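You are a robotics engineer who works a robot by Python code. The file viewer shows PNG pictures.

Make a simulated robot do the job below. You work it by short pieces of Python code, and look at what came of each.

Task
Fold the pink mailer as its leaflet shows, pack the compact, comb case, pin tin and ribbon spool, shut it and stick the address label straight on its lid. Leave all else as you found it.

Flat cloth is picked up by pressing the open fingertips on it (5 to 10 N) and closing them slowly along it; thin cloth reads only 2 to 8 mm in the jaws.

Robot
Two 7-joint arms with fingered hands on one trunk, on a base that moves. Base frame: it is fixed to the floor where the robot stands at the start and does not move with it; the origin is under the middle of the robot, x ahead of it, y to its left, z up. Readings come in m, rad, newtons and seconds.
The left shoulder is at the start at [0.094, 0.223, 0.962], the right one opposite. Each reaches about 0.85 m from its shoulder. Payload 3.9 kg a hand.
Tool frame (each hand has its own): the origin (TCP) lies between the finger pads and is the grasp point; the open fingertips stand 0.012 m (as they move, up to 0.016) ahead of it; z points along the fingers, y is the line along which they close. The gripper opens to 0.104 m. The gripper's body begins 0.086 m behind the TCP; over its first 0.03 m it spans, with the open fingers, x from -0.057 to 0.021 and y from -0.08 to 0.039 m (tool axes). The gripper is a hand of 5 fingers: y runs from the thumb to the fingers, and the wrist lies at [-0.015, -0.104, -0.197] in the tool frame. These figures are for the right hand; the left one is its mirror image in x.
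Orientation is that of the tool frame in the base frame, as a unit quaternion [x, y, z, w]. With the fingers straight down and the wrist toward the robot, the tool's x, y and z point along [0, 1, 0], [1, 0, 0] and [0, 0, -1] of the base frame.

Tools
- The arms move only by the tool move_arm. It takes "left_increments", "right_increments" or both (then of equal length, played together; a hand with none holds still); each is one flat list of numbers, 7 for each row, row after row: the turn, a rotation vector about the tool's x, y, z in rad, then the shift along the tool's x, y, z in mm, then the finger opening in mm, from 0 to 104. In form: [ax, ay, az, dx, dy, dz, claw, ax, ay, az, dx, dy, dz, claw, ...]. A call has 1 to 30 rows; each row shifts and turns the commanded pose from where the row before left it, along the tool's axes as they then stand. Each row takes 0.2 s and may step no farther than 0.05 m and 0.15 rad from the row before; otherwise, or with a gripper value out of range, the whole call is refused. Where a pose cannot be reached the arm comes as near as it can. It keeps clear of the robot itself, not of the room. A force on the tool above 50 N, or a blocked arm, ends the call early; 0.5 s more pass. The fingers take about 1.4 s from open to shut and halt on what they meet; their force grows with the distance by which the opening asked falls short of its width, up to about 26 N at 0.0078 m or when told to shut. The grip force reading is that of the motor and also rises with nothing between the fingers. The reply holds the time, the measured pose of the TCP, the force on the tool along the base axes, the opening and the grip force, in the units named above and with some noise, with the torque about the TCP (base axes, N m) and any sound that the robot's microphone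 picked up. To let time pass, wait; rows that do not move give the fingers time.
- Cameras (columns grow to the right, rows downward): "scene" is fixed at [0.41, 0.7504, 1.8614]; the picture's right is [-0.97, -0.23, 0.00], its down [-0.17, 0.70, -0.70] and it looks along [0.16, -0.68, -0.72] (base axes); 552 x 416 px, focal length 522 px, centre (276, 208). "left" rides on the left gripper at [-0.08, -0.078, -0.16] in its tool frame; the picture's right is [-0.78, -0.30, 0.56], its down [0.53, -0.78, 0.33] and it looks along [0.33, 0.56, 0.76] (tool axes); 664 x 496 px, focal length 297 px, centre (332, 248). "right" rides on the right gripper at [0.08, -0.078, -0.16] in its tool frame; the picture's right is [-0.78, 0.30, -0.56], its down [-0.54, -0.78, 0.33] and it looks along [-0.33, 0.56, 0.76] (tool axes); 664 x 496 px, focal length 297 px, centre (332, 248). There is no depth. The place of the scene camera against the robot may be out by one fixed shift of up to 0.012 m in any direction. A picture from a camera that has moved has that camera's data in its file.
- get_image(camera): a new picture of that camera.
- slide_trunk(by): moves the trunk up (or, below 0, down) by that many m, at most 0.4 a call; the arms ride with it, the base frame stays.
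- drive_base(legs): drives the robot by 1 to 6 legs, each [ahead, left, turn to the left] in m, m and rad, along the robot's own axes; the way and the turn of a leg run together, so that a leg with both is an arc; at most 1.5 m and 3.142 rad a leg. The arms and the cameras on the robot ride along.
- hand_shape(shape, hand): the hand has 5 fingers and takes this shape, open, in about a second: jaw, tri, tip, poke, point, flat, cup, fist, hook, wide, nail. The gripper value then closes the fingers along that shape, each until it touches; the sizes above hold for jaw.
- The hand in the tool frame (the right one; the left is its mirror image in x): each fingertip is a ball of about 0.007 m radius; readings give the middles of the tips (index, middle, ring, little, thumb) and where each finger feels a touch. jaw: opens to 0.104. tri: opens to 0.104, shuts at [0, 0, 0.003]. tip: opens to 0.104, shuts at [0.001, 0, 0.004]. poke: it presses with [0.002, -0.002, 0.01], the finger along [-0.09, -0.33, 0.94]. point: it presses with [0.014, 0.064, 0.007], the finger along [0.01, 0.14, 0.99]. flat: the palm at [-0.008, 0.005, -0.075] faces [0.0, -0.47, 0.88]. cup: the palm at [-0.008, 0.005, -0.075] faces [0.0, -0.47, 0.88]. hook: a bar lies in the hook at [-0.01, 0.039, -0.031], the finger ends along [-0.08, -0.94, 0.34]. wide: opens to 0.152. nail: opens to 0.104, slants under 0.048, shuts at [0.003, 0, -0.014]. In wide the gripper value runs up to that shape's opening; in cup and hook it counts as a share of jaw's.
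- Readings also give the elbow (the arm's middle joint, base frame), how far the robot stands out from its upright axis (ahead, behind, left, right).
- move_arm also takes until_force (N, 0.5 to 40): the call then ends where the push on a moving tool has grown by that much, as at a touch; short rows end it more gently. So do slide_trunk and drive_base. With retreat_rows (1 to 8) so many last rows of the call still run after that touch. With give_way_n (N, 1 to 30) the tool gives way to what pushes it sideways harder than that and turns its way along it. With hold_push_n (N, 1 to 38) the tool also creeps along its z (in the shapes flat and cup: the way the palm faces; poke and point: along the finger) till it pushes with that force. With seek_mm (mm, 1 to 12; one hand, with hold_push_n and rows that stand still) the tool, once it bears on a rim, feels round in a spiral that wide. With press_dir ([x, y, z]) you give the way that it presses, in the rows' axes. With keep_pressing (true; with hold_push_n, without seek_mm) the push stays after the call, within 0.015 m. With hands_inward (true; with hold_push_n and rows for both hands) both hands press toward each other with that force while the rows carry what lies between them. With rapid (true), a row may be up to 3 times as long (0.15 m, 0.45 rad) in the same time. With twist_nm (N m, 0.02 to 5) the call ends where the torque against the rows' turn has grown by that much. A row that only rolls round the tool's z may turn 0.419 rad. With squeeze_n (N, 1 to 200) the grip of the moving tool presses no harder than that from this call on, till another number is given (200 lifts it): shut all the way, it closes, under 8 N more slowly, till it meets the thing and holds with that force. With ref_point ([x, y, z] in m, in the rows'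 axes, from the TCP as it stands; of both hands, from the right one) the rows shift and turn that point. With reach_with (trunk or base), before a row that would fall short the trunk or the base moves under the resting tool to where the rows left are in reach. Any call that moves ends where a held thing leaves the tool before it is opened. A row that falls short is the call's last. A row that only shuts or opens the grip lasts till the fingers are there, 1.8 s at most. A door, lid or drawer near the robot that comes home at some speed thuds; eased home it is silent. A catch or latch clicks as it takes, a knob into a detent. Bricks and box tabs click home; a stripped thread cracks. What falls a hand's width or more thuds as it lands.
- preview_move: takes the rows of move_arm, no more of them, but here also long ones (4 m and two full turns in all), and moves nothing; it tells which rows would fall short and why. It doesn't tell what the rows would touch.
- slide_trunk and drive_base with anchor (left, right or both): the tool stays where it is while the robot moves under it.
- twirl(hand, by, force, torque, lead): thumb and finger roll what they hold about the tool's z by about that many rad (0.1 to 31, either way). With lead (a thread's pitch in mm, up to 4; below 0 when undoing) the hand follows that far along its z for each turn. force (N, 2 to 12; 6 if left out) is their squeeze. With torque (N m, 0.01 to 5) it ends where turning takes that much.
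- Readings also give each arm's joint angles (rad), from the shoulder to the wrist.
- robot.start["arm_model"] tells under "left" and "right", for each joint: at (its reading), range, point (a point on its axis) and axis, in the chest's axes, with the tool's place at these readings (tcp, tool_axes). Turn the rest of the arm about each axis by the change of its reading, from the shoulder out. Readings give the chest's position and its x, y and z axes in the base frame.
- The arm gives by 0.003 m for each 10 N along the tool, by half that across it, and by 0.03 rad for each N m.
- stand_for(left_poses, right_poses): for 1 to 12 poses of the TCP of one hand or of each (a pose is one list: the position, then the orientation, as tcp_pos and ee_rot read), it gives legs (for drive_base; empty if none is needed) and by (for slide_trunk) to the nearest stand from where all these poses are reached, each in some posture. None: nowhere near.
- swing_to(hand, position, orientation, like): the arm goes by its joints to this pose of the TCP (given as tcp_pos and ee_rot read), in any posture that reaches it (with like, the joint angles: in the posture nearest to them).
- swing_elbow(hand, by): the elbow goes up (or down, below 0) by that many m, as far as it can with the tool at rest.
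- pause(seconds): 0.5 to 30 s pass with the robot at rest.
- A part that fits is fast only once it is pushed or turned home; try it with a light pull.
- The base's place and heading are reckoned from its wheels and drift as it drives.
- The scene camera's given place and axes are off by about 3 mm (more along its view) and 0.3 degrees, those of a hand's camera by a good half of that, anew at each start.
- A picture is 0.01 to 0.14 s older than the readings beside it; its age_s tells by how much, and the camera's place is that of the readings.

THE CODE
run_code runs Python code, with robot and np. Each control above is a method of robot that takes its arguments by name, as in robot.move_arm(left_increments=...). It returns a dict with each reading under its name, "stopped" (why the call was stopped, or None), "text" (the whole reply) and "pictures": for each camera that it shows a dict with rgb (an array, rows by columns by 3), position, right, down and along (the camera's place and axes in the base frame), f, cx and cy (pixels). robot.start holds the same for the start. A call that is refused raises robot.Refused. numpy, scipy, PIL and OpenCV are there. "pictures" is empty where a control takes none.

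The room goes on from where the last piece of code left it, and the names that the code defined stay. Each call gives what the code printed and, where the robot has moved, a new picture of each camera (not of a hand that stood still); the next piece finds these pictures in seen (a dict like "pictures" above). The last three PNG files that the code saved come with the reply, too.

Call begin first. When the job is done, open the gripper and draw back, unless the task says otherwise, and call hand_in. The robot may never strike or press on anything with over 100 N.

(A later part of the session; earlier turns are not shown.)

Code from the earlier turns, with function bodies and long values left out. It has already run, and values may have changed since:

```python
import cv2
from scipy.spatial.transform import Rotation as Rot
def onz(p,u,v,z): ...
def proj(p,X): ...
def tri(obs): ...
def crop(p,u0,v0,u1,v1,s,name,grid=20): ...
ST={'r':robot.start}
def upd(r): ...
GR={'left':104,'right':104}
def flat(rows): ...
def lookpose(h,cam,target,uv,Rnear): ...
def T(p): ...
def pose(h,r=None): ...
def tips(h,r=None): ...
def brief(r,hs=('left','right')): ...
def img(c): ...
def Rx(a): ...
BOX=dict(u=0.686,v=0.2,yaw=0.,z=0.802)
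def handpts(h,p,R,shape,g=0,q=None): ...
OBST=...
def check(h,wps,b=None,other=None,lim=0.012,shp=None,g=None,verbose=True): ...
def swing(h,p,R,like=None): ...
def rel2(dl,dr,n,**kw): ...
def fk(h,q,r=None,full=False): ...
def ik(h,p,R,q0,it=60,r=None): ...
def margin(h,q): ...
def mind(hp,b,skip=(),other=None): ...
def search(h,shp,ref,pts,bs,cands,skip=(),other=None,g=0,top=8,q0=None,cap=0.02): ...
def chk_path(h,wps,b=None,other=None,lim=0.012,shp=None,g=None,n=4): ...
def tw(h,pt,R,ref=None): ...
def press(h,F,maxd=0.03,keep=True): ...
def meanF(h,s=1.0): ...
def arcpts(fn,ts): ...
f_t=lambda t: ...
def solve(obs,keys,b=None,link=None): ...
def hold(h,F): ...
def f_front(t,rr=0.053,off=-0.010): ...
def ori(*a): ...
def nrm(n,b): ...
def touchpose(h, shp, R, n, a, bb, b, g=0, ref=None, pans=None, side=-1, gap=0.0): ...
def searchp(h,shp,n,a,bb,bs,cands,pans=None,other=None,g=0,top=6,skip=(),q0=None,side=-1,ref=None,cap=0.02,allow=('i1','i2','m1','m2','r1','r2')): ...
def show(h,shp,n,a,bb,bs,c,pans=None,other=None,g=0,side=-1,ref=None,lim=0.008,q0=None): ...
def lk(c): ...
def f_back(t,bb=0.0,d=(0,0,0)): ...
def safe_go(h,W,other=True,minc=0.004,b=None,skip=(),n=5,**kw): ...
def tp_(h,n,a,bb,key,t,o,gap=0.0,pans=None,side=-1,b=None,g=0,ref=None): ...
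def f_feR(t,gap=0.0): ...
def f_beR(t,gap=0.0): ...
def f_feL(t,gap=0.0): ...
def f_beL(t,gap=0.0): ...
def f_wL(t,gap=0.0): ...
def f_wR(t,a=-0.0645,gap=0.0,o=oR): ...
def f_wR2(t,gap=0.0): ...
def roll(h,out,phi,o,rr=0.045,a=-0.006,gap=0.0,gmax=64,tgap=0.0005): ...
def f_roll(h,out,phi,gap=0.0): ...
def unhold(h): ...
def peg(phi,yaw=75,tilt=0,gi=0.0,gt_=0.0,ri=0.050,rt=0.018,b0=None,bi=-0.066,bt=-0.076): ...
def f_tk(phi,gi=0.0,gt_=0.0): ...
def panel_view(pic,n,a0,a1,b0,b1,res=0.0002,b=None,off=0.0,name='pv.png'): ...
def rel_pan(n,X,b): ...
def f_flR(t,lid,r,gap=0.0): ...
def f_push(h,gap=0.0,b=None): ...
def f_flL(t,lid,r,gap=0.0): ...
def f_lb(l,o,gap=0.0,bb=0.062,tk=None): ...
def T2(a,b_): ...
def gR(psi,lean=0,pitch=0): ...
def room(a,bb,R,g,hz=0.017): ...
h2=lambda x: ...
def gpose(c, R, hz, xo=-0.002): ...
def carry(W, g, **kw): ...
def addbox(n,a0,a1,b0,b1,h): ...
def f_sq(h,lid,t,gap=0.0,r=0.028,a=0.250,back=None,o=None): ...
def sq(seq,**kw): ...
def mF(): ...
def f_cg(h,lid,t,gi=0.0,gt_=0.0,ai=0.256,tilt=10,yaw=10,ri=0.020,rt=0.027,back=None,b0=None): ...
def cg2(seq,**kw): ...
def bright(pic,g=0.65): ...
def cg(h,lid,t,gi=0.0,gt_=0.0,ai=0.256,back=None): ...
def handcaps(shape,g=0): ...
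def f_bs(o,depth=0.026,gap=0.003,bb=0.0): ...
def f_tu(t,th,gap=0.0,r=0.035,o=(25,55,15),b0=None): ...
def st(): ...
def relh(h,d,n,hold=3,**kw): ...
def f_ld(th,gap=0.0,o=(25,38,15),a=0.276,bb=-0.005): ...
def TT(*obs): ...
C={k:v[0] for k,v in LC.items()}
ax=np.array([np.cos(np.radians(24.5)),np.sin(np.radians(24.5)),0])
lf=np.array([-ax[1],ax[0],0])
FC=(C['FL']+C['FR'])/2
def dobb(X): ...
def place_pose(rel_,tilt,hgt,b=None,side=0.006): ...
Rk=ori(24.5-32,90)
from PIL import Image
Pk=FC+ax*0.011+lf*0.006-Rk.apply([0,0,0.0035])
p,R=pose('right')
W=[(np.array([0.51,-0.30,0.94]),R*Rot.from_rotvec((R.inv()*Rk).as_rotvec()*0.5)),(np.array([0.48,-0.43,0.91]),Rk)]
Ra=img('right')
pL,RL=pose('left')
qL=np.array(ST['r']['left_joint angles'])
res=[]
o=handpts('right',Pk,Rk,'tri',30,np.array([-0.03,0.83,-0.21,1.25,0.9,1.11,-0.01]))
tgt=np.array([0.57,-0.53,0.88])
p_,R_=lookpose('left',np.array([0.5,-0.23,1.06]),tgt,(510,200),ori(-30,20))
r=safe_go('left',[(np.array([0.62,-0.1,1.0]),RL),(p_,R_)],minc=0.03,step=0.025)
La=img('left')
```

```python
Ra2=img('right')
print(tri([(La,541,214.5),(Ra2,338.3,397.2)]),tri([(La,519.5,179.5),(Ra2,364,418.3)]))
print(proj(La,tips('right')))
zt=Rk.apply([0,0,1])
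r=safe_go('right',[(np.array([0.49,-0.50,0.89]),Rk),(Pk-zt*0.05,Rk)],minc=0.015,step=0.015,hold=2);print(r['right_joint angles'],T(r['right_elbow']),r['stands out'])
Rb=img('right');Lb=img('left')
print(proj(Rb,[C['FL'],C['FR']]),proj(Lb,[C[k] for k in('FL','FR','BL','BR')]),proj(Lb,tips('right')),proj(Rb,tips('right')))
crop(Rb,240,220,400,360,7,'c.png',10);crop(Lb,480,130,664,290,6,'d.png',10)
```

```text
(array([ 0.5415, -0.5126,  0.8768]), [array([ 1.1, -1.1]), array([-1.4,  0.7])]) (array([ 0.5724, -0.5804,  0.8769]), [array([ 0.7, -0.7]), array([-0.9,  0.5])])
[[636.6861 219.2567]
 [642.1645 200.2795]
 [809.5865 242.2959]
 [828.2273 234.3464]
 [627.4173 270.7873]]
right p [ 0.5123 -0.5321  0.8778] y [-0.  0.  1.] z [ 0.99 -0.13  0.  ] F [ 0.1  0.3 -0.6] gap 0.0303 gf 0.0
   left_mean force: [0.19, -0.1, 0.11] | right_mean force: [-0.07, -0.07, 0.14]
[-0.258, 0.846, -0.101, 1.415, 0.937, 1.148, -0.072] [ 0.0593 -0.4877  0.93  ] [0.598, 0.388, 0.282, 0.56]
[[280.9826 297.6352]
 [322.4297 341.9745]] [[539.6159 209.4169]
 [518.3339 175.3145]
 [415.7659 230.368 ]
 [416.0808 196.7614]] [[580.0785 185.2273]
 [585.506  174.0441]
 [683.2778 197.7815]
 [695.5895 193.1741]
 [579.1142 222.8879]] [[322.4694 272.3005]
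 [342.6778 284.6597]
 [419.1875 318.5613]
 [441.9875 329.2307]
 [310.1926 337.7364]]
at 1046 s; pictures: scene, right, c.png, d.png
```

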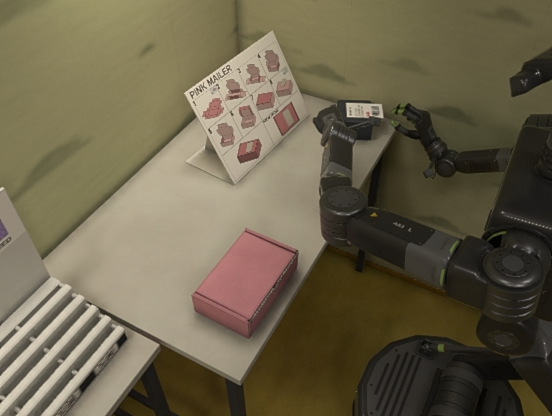

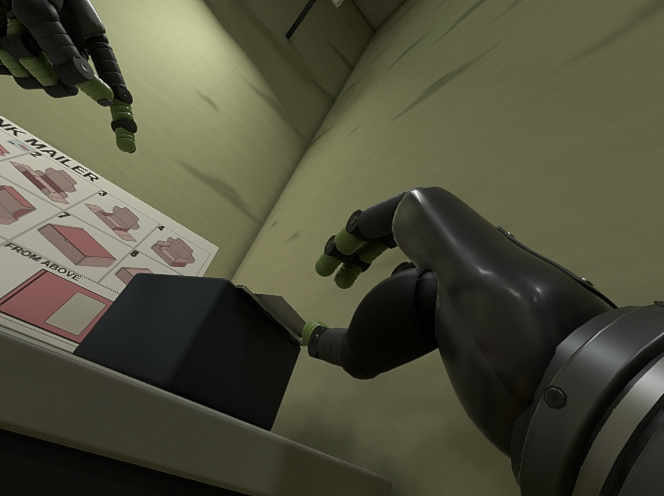

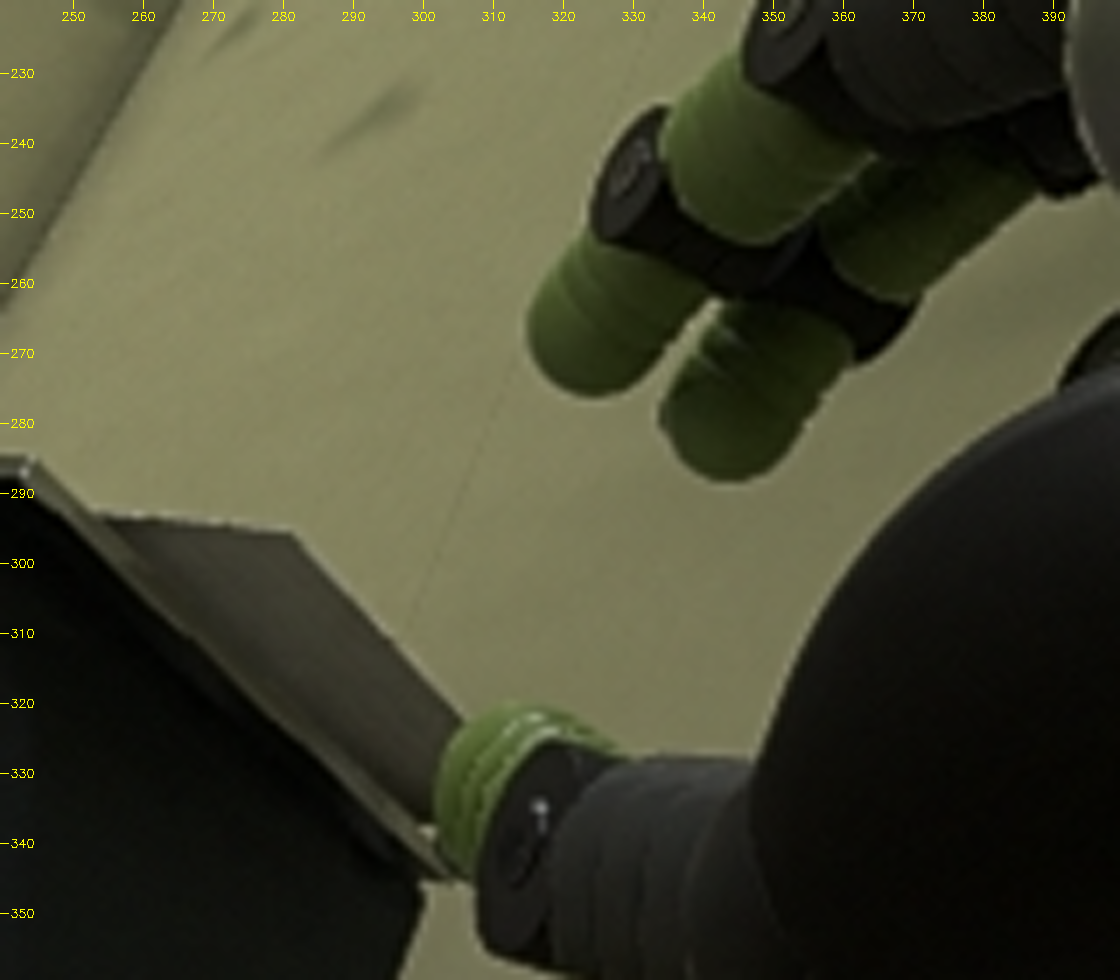

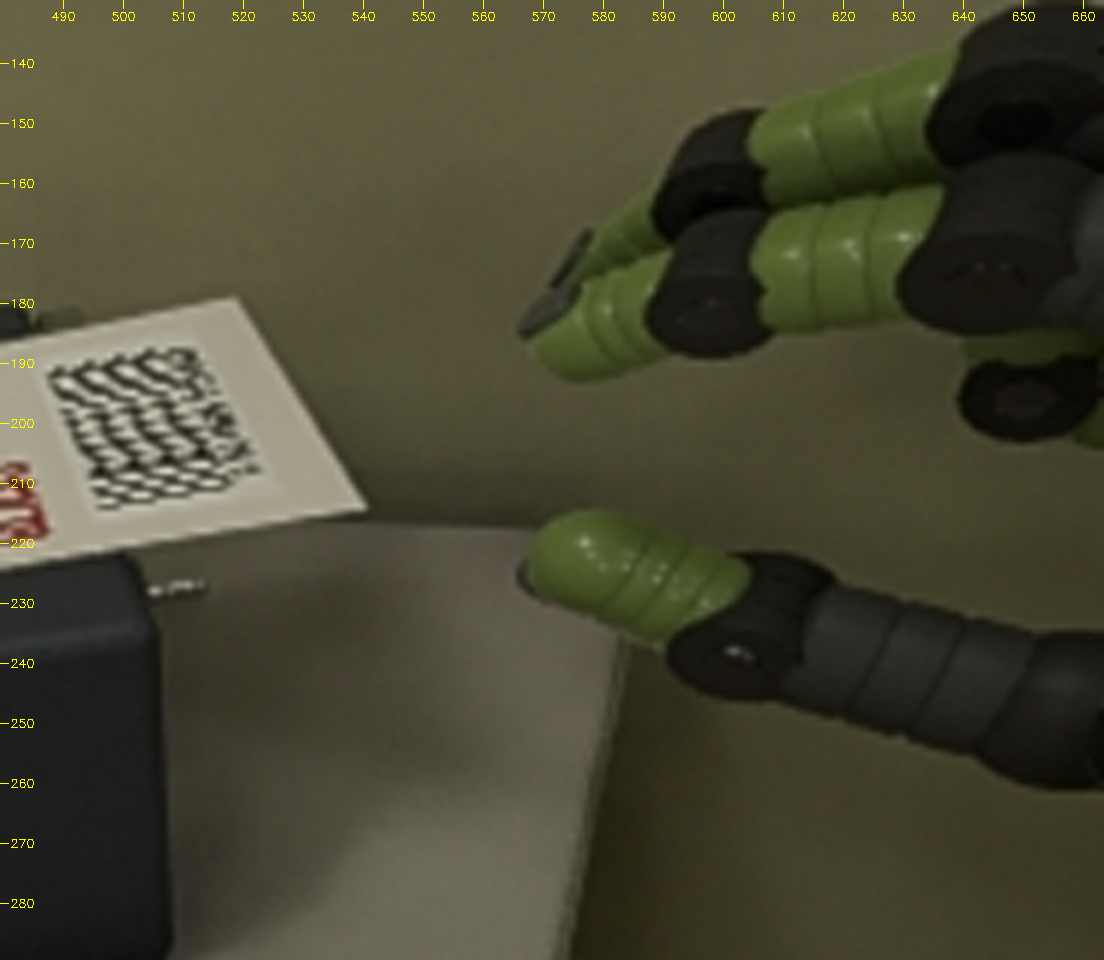

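```python
FLn,e=tri([(Lb,540.7,214.5),(Ra2,338.3,397.2),(Rb,281.3,296)]);print(FLn,e)
print(tri([(Ra2,338.3,397.2),(Rb,281.3,296)]))
for z in (0.879,0.877,0.875):
    Q=[onz(Lb,*uv,z) for uv in((540.7,214.5),(519,179),(416.3,235),(415.7,200))]
    print(z,np.round(Q,4).tolist(),np.linalg.norm(Q[0]-Q[1]).round(4),np.linalg.norm(Q[0]-Q[2]).round(4),np.linalg.norm(Q[1]-Q[3]).round(4))
Sx=img('scene');crop(Sx,330,90,430,150,10,'c.png',10);print(proj(Sx,[C[k] for k in('FL','FR','BL','BR')]),proj(Sx,tips('right')))
crop(Lb,400,170,550,250,8,'d.png',10)
```

```text
[ 0.5413 -0.5132  0.8773] [array([ 1.9, -1.9]), array([-0.6,  0.2]), array([-2.3,  1. ])]
(array([ 0.5407, -0.5138,  0.8781]), [array([ 0.6, -0.4]), array([-0.7,  0.4])])
0.879 [[0.5418, -0.5075, 0.879], [0.5727, -0.5762, 0.879], [0.6431, -0.4613, 0.879], [0.6752, -0.5308, 0.879]] 0.0754 0.1113 0.1121
0.877 [[0.5423, -0.5105, 0.877], [0.5735, -0.58, 0.877], [0.6446, -0.4638, 0.877], [0.6771, -0.5341, 0.877]] 0.0762 0.1125 0.1133
0.875 [[0.5427, -0.5135, 0.875], [0.5743, -0.5837, 0.875], [0.6462, -0.4663, 0.875], [0.679, -0.5373, 0.875]] 0.077 0.1137 0.1146
[[380.9373 119.03  ]
 [379.0723 105.1185]
 [344.7973 117.7741]
 [344.1775 103.9083]] [[390.984  114.7975]
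 [393.5211 111.7194]
 [411.7617 123.3827]
 [414.8566 122.7776]
 [390.102  125.1371]]
at 1046 s; pictures: c.png, d.png
```

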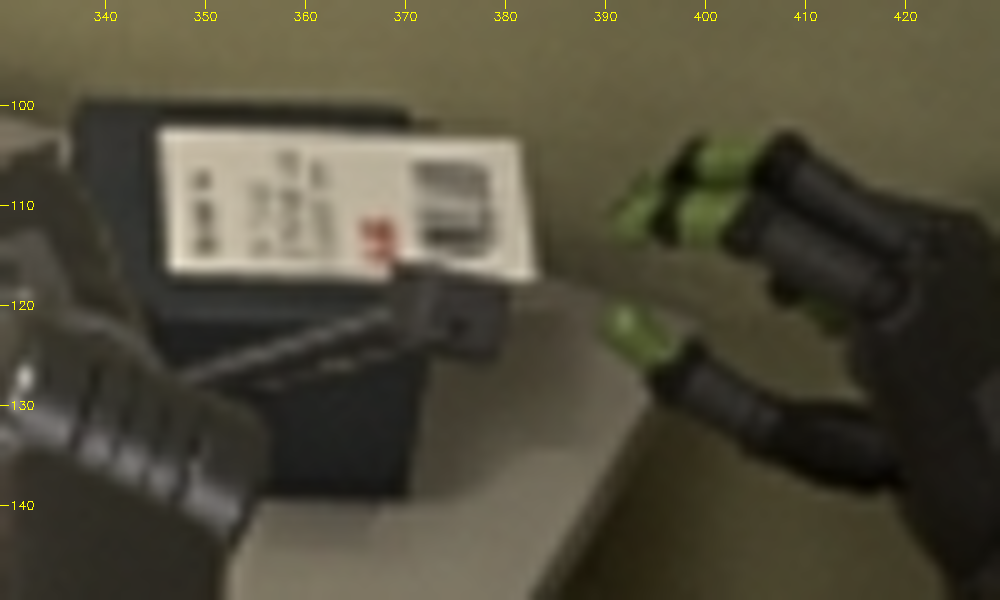

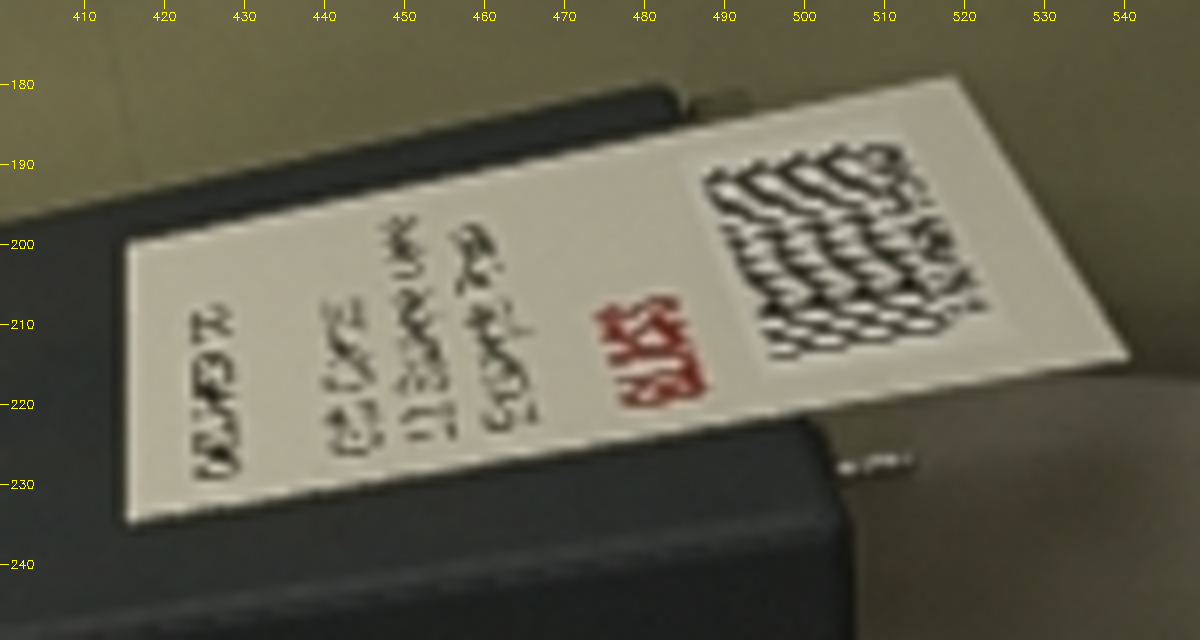

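```python
sh=np.array([-0.0022,0.0036,-0.0018])
C0={k:v.copy() for k,v in C.items()};FC0=FC.copy()
C={k:v+sh for k,v in C.items()};FC=FC+sh
d_=OBST.pop('disp')
Pk=FC+ax*0.0115+lf*0.005-Rk.apply([0,0,0.0035])+np.array([0,0,0.0005]);print(Pk)
r=safe_go('right',[(Pk-zt*0.02,Rk,22),(Pk,Rk,22)],minc=0.01,step=0.008,hold=2,until_force=2.5)
Rc=img('right');Lc=img('left')
t=tips('right');print('tips along/left/z',np.c_[(t-FC)@ax,(t-FC)@lf,t[:,2]-FC[2]][[0,1,4]].round(4))
crop(Rc,260,220,420,380,6,'c.png',10);crop(Lc,460,140,620,260,7,'d.png',10)
```

```text
[ 0.5623 -0.5369  0.8778]
right p [ 0.5628 -0.5362  0.8779] y [0. 0. 1.] z [ 0.99 -0.13  0.  ] F [-0.1  0.6 -0.1] gap 0.0234 gf 0.0
   left_mean force: [0.27, -0.11, 0.16] | right_mean force: [0.11, -0.15, 0.33]
tips along/left/z [[ 0.0175  0.0122  0.0189]
 [ 0.0078 -0.0021  0.0189]
 [ 0.0114  0.0054 -0.0191]]
at 1049 s; pictures: scene, right, c.png, d.png
```

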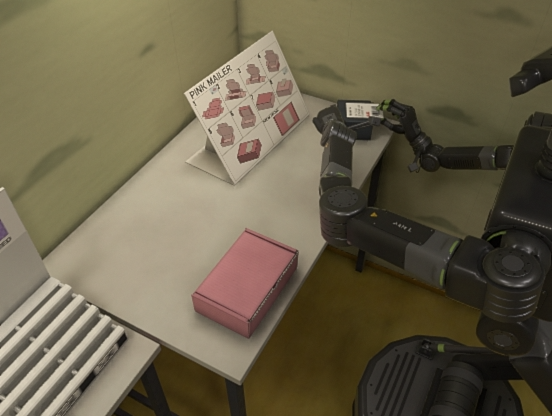

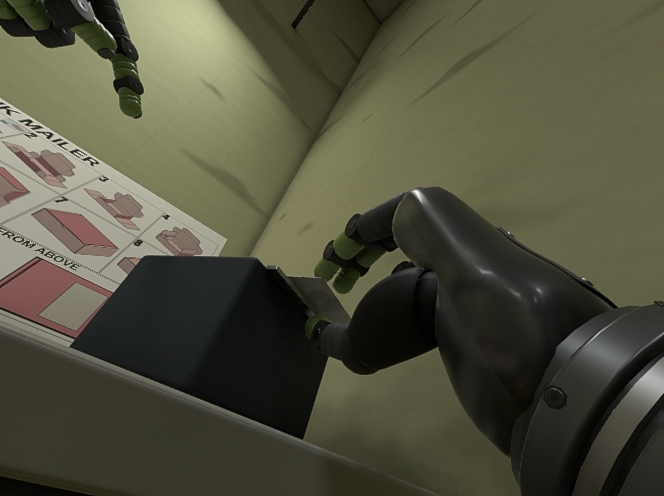

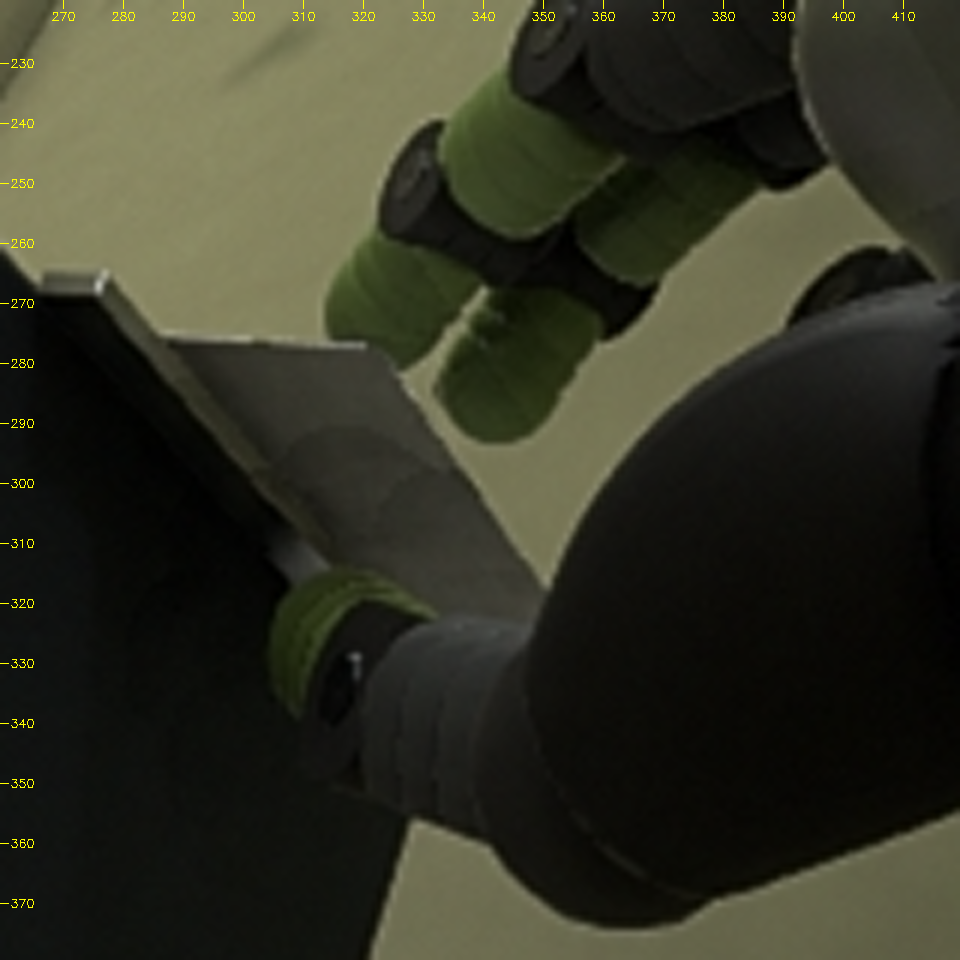

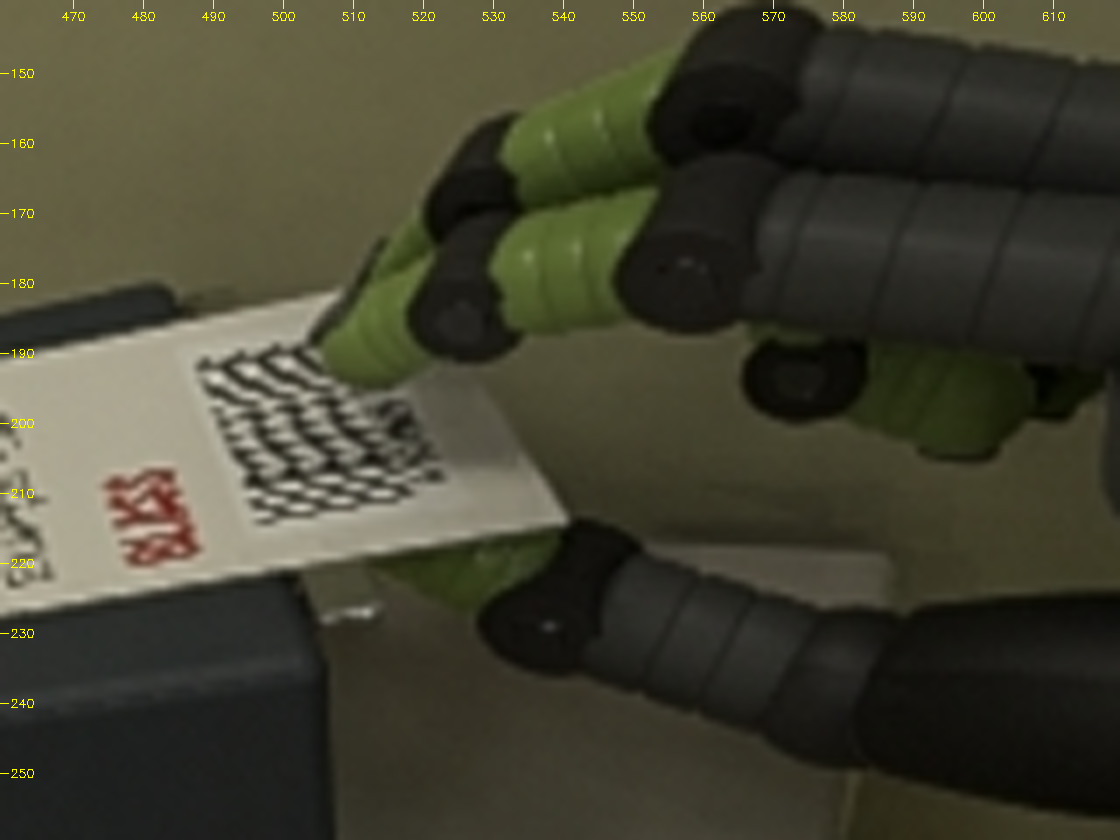

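```python
r=relh('right',ax*0.0012,1,hold=1)
r=upd(robot.move_arm(right_increments=flat([[0]*6+[g] for g in(17,12,7,7,7)]),squeeze_n=10));GR['right']=7;brief(r,('right',));print(r.get('right_touch'),r['right_fingertips'])
Rc=img('right');Lc=img('left')
t=tips('right');print('tips along/left/z',np.c_[(t-FC)@ax,(t-FC)@lf,t[:,2]-FC[2]][[0,1,4]].round(4))
crop(Rc,260,220,420,380,6,'c.png',10);crop(Lc,460,140,620,260,7,'d.png',10)
```

```text
right p [ 0.5636 -0.5357  0.8783] y [0. 0. 1.] z [ 0.99 -0.13  0.  ] F [0.5 0.3 0.5] gap 0.0087 gf 0.1
   left_mean force: [0.19, -0.06, 0.3] | right_mean force: [0.03, 0.05, -0.18]
None [[0.0095, 0.011, 0.0044], [-0.01, 0.0102, 0.0036], [-0.025, -0.0072, -0.0546], [-0.0361, -0.0081, -0.0606], [0.0005, -0.0103, 0.002]]
tips along/left/z [[ 0.019   0.0131  0.012 ]
 [ 0.008  -0.0029  0.0112]
 [ 0.0122  0.0068 -0.0093]]
at 1052 s; pictures: scene, right, c.png, d.png
```

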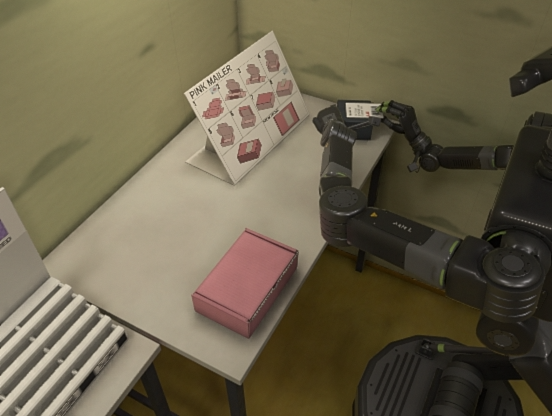

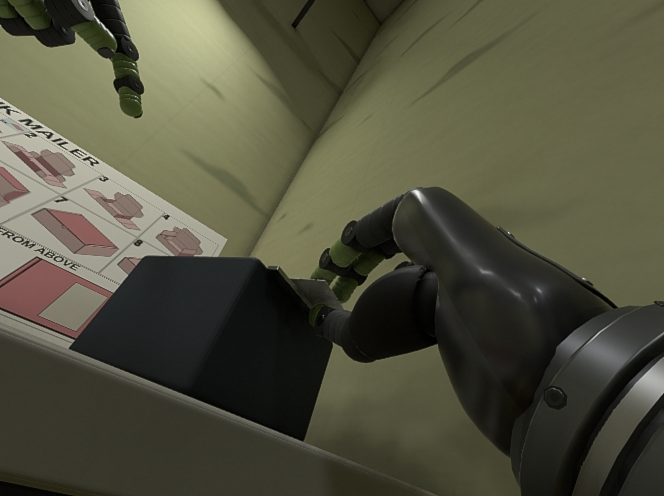

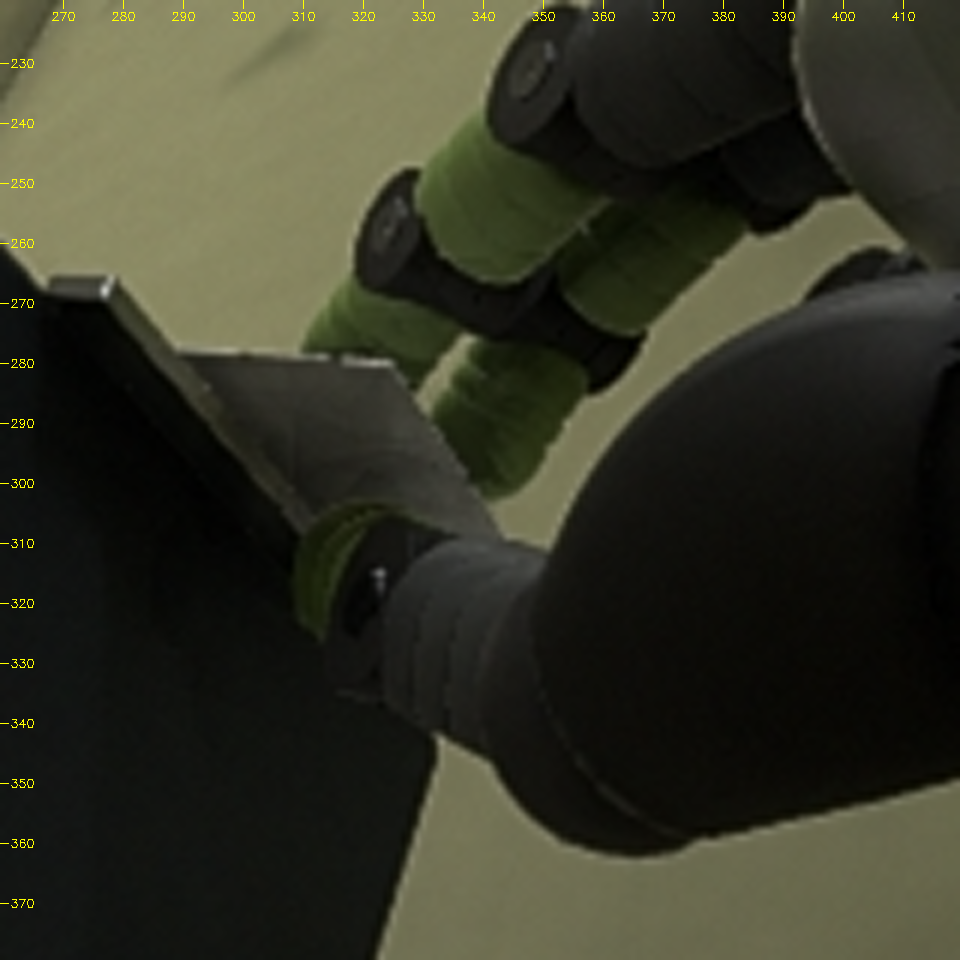

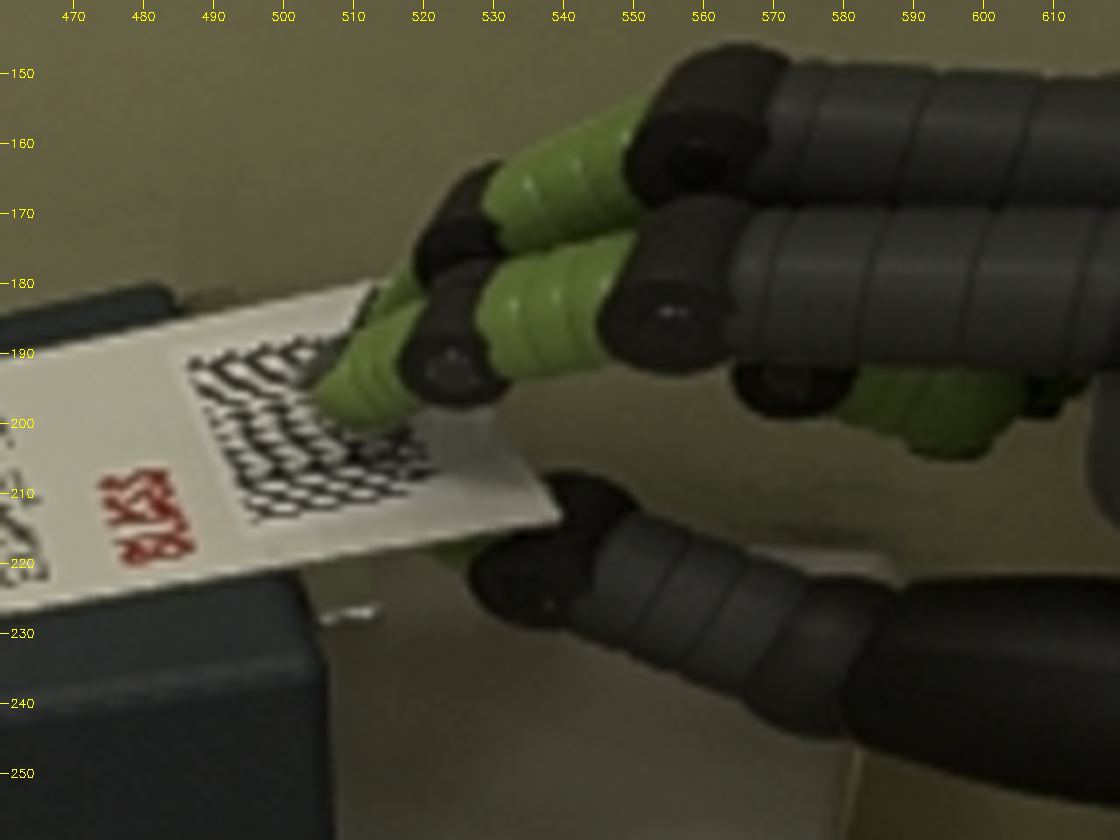

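```python
a=cv2.resize(Lb['rgb'][165:250,400:560],None,fx=7,fy=7,interpolation=cv2.INTER_CUBIC);b=cv2.resize(Lc['rgb'][165:250,400:560],None,fx=7,fy=7,interpolation=cv2.INTER_CUBIC)
Image.fromarray(np.vstack([a,b])).save('c.png');print(Lb['position'],Lc['position']);print(ST['r']['text'])
```

```text
[ 0.5015 -0.2328  1.0623] [ 0.5018 -0.2327  1.0622]
time_s: 1051.4
left_tcp_pos: [0.5223, -0.4621, 0.933]
left_ee_rot: [0.931, 0.24, -0.11, 0.252]
left_wrist_force: [-1.0, 0.1, -0.7]
left_mean force: [0.19, -0.06, 0.3]
left_wrist_torque: [0.01, -0.04, -0.01]
left_finger_gap: 0.0
left_gripper_force: 0.0
left_shape: point
left_fingertips: [[-0.0135, 0.0633, -0.0001], [0.0094, -0.0073, -0.0574], [0.0252, -0.0104, -0.0635], [0.0365, -0.0103, -0.0677], [-0.0189, 0.0314, -0.027]]
left_joint angles: [1.471, -0.14, -1.644, 1.054, 1.035, -0.347, 0.833]
left_elbow: [0.4468, 0.0243, 1.0925]
right_tcp_pos: [0.4127, -0.659, 0.8783]
right_ee_rot: [0.586, 0.395, 0.395, 0.586]
right_wrist_force: [0.6, 0.2, 0.5]
right_mean force: [0.03, 0.05, -0.18]
right_wrist_torque: [0.02, 0.02, 0.01]
right_finger_gap: 0.0087
right_gripper_force: 0.1
right_shape: tri
right_fingertips: [[0.0095, 0.011, 0.0044], [-0.01, 0.0102, 0.0036], [-0.025, -0.0072, -0.0546], [-0.0361, -0.0081, -0.0606], [0.0005, -0.0103, 0.002]]
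right_joint angles: [-0.049, 0.812, -0.18, 1.276, 0.887, 1.089, -0.028]
right_elbow: [-0.0224, -0.4888, 0.916]
right joints allow a turn about the tool's z of: [2.094, -2.443]
trunk travel left (down, up): [-0.262, 0.129]
robot x, y, heading: [0.0763, -0.0396, -0.258]
stands out: [0.599, 0.388, 0.282, 0.564]
chest position: [0.0622, -0.0408, 1.1467]
chest axes: [[0.9654, -0.2531, -0.0625], [0.2538, 0.9673, 0.0027], [0.0598, -0.0185, 0.998]]
at 1052 s; pictures: c.png
```

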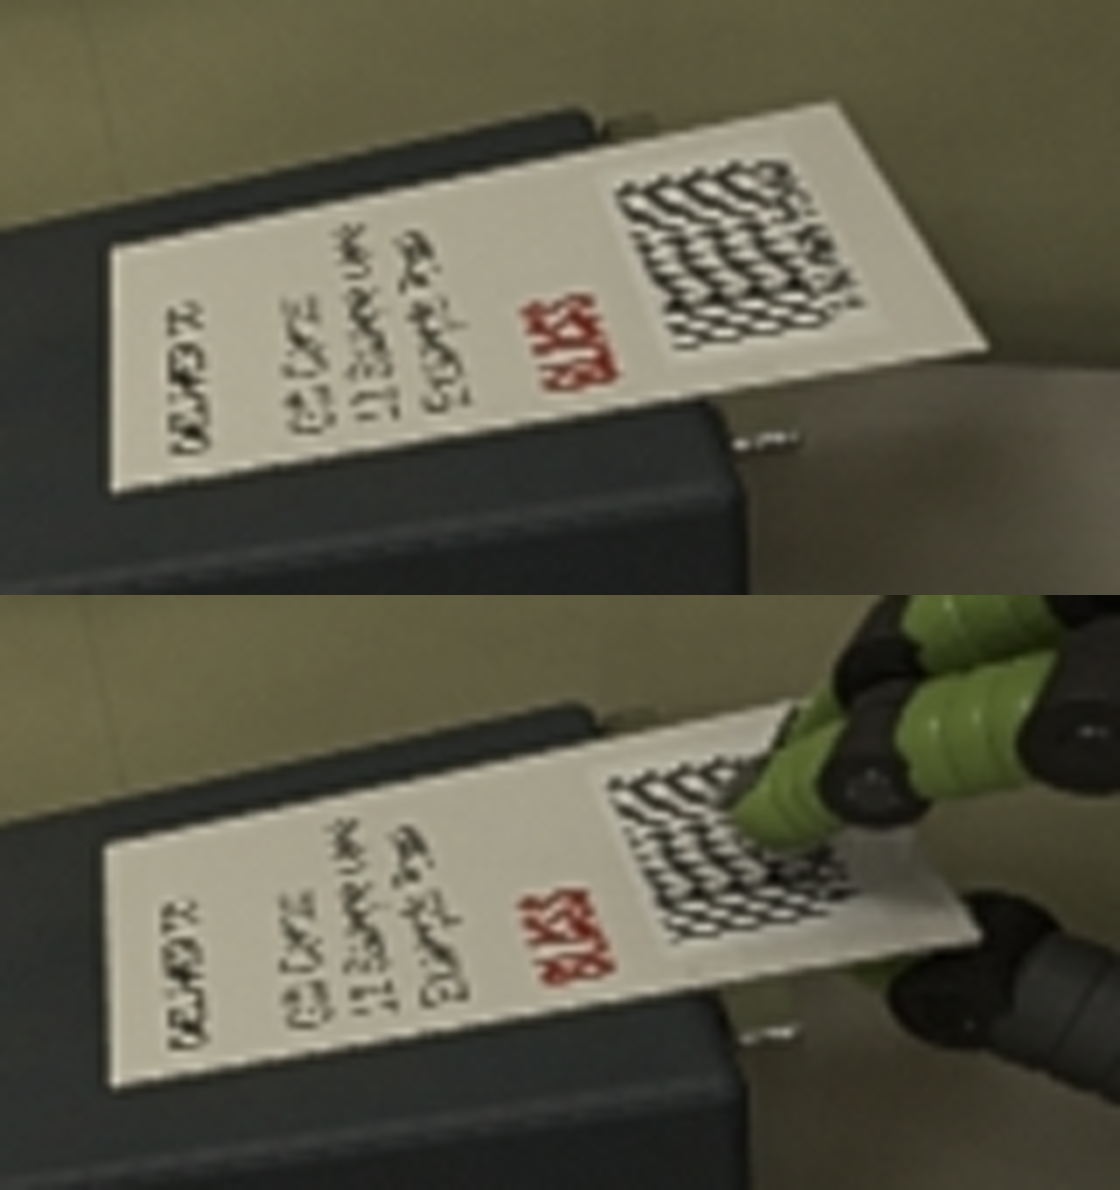

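```python
r=upd(robot.move_arm(right_increments=flat([[0,0,0,0,-1.0,0,4]]+[[0]*6+[g] for g in(0,0,0,0)]),squeeze_n=10));GR['right']=0;brief(r,('right',));print(r.get('right_touch'),r['right_fingertips'],r['stopped'])
Rc=img('right');Ld=img('left')
t=tips('right');print('tips along/left/z',np.c_[(t-FC)@ax,(t-FC)@lf,t[:,2]-FC[2]][[0,1,4]].round(4))
crop(Rc,260,220,420,380,6,'c.png',10);crop(Ld,390,130,600,260,6,'d.png',10)
```

```text
right p [ 0.5639 -0.5354  0.8772] y [0. 0. 1.] z [ 0.99 -0.13  0.  ] F [-0.7  0.2 -0.1] gap 0.0044 gf 9.8
   left_mean force: [0.15, -0.06, 0.09] | right_mean force: [-0.08, 0.24, -0.01] | right_touch: [[0.0086, 0.0031, 0.0031], [-0.0074, 0.0018, 0.0023], -, -, [-0.0001, 0.0016, 0.0013]]
[[0.0086, 0.0031, 0.0031], [-0.0074, 0.0018, 0.0023], None, None, [-0.0001, 0.0016, 0.0013]] [[0.0087, 0.0084, 0.0034], [-0.0084, 0.0083, 0.002], [-0.0256, -0.0049, -0.0645], [-0.0368, -0.0056, -0.0705], [0.0017, -0.0039, 0.001]] None
tips along/left/z [[ 0.0181  0.0131  0.0083]
 [ 0.0078 -0.0006  0.0082]
 [ 0.0123  0.0085 -0.004 ]]
at 1054 s; pictures: scene, right, c.png, d.png
```

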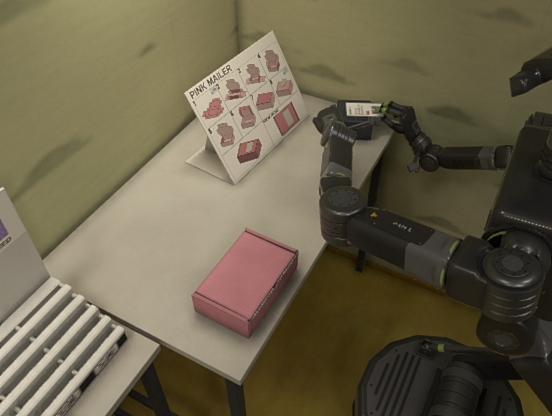

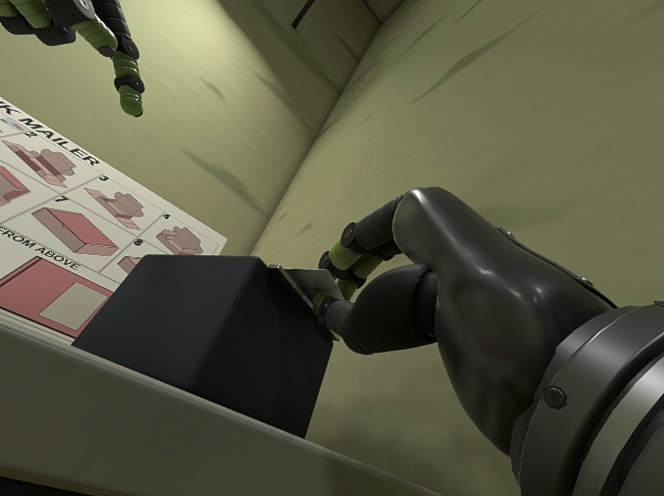

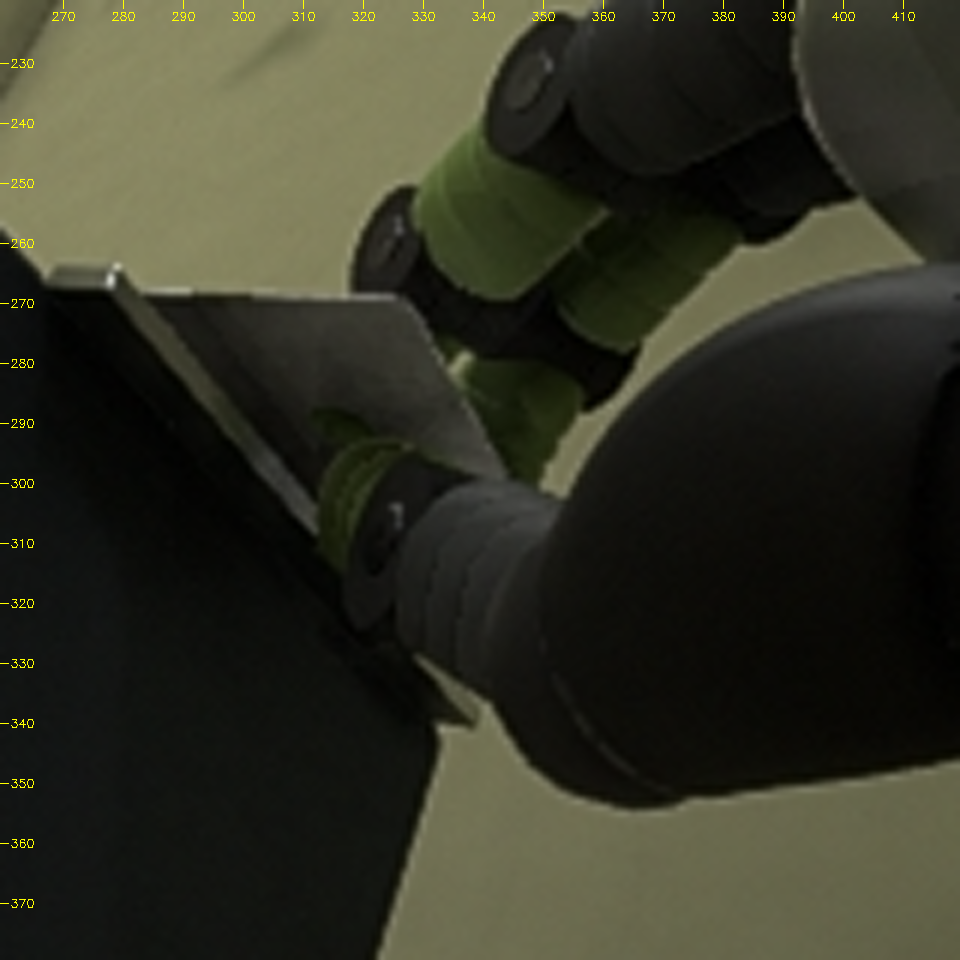

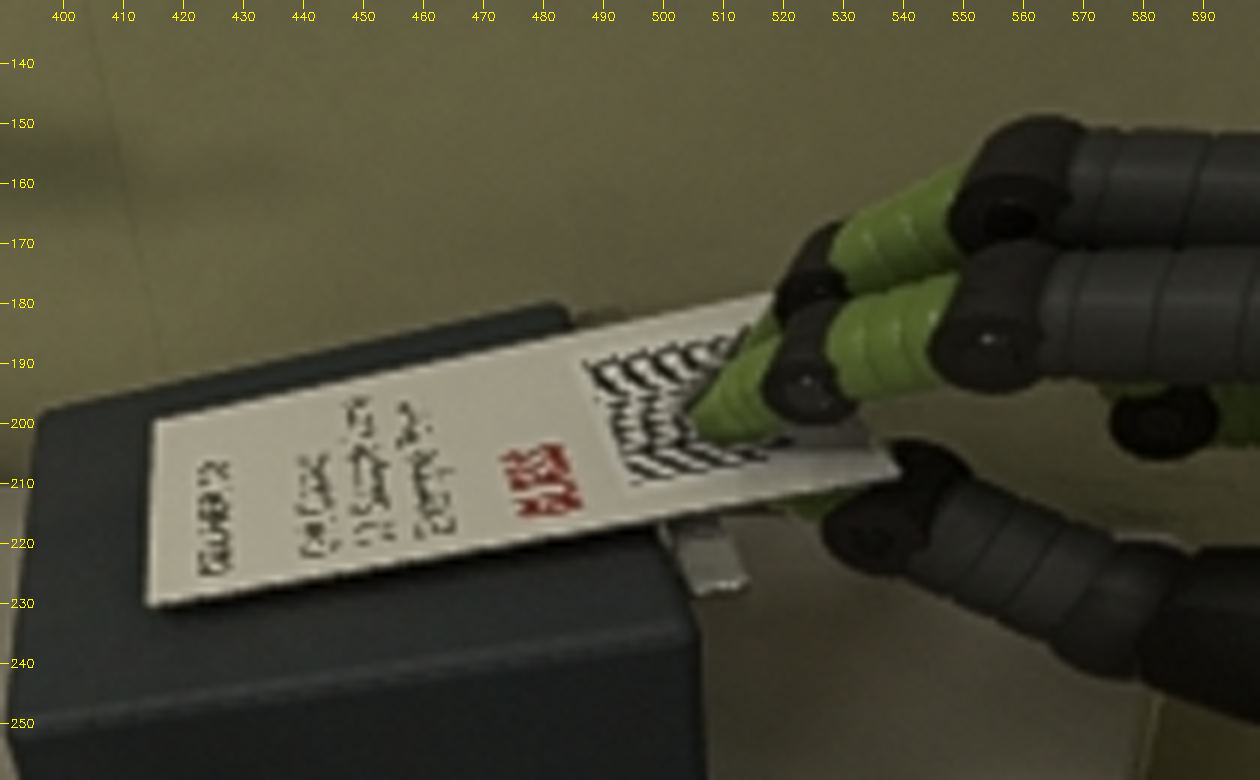

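```python
r=relh('right',[0,0,0.012],4,hold=2,until_force=3);brief(r,('right',));print(r.get('right_touch'),r['stopped'])
if not r['stopped']:
    r=relh('right',np.array([0,0,0.035])+lf*0.01,6,hold=2,until_force=3);brief(r,('right',));print(r.get('right_touch'),r['stopped'],r['right_fingertips'])
Re=img('right');Le=img('left')
crop(Re,200,200,420,380,5,'c.png',10);crop(Le,390,100,620,260,5,'d.png',10)
```

```text
right p [ 0.5635 -0.5358  0.8886] y [-0.  0.  1.] z [ 0.99 -0.14  0.  ] F [ 0.2  0.3 -0.4] gap 0.0033 gf 10.5
   left_mean force: [-0.01, -0.36, 0.19] | right_mean force: [0.06, 0.29, 0.15] | right_touch: [[0.0093, 0.0017, 0.0022], [-0.0088, 0.0023, 0.0022], -, -, [0.0014, 0.002, 0.0017]]
[[0.0093, 0.0017, 0.0022], [-0.0088, 0.0023, 0.0022], None, None, [0.0014, 0.002, 0.0017]] None
right p [ 0.5593 -0.5256  0.9224] y [-0.  0.  1.] z [ 0.99 -0.13  0.  ] F [ 0.1 -0.2  0. ] gap 0.0033 gf 9.7
   left_mean force: [0.01, -0.45, 0.04] | right_mean force: [-0.18, 0.03, 0.09] | right_touch: [[0.0089, 0.0029, 0.0015], [-0.009, 0.0018, 0.0008], -, -, [0.0014, 0.0013, 0.0023]]
[[0.0089, 0.0029, 0.0015], [-0.009, 0.0018, 0.0008], None, None, [0.0014, 0.0013, 0.0023]] None [[0.0079, 0.007, 0.0031], [-0.0086, 0.0071, 0.0025], [-0.0251, -0.0039, -0.0657], [-0.0368, -0.0056, -0.0705], [0.0016, -0.0038, 0.0025]]
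at 1057 s; pictures: scene, right, c.png, d.png
```

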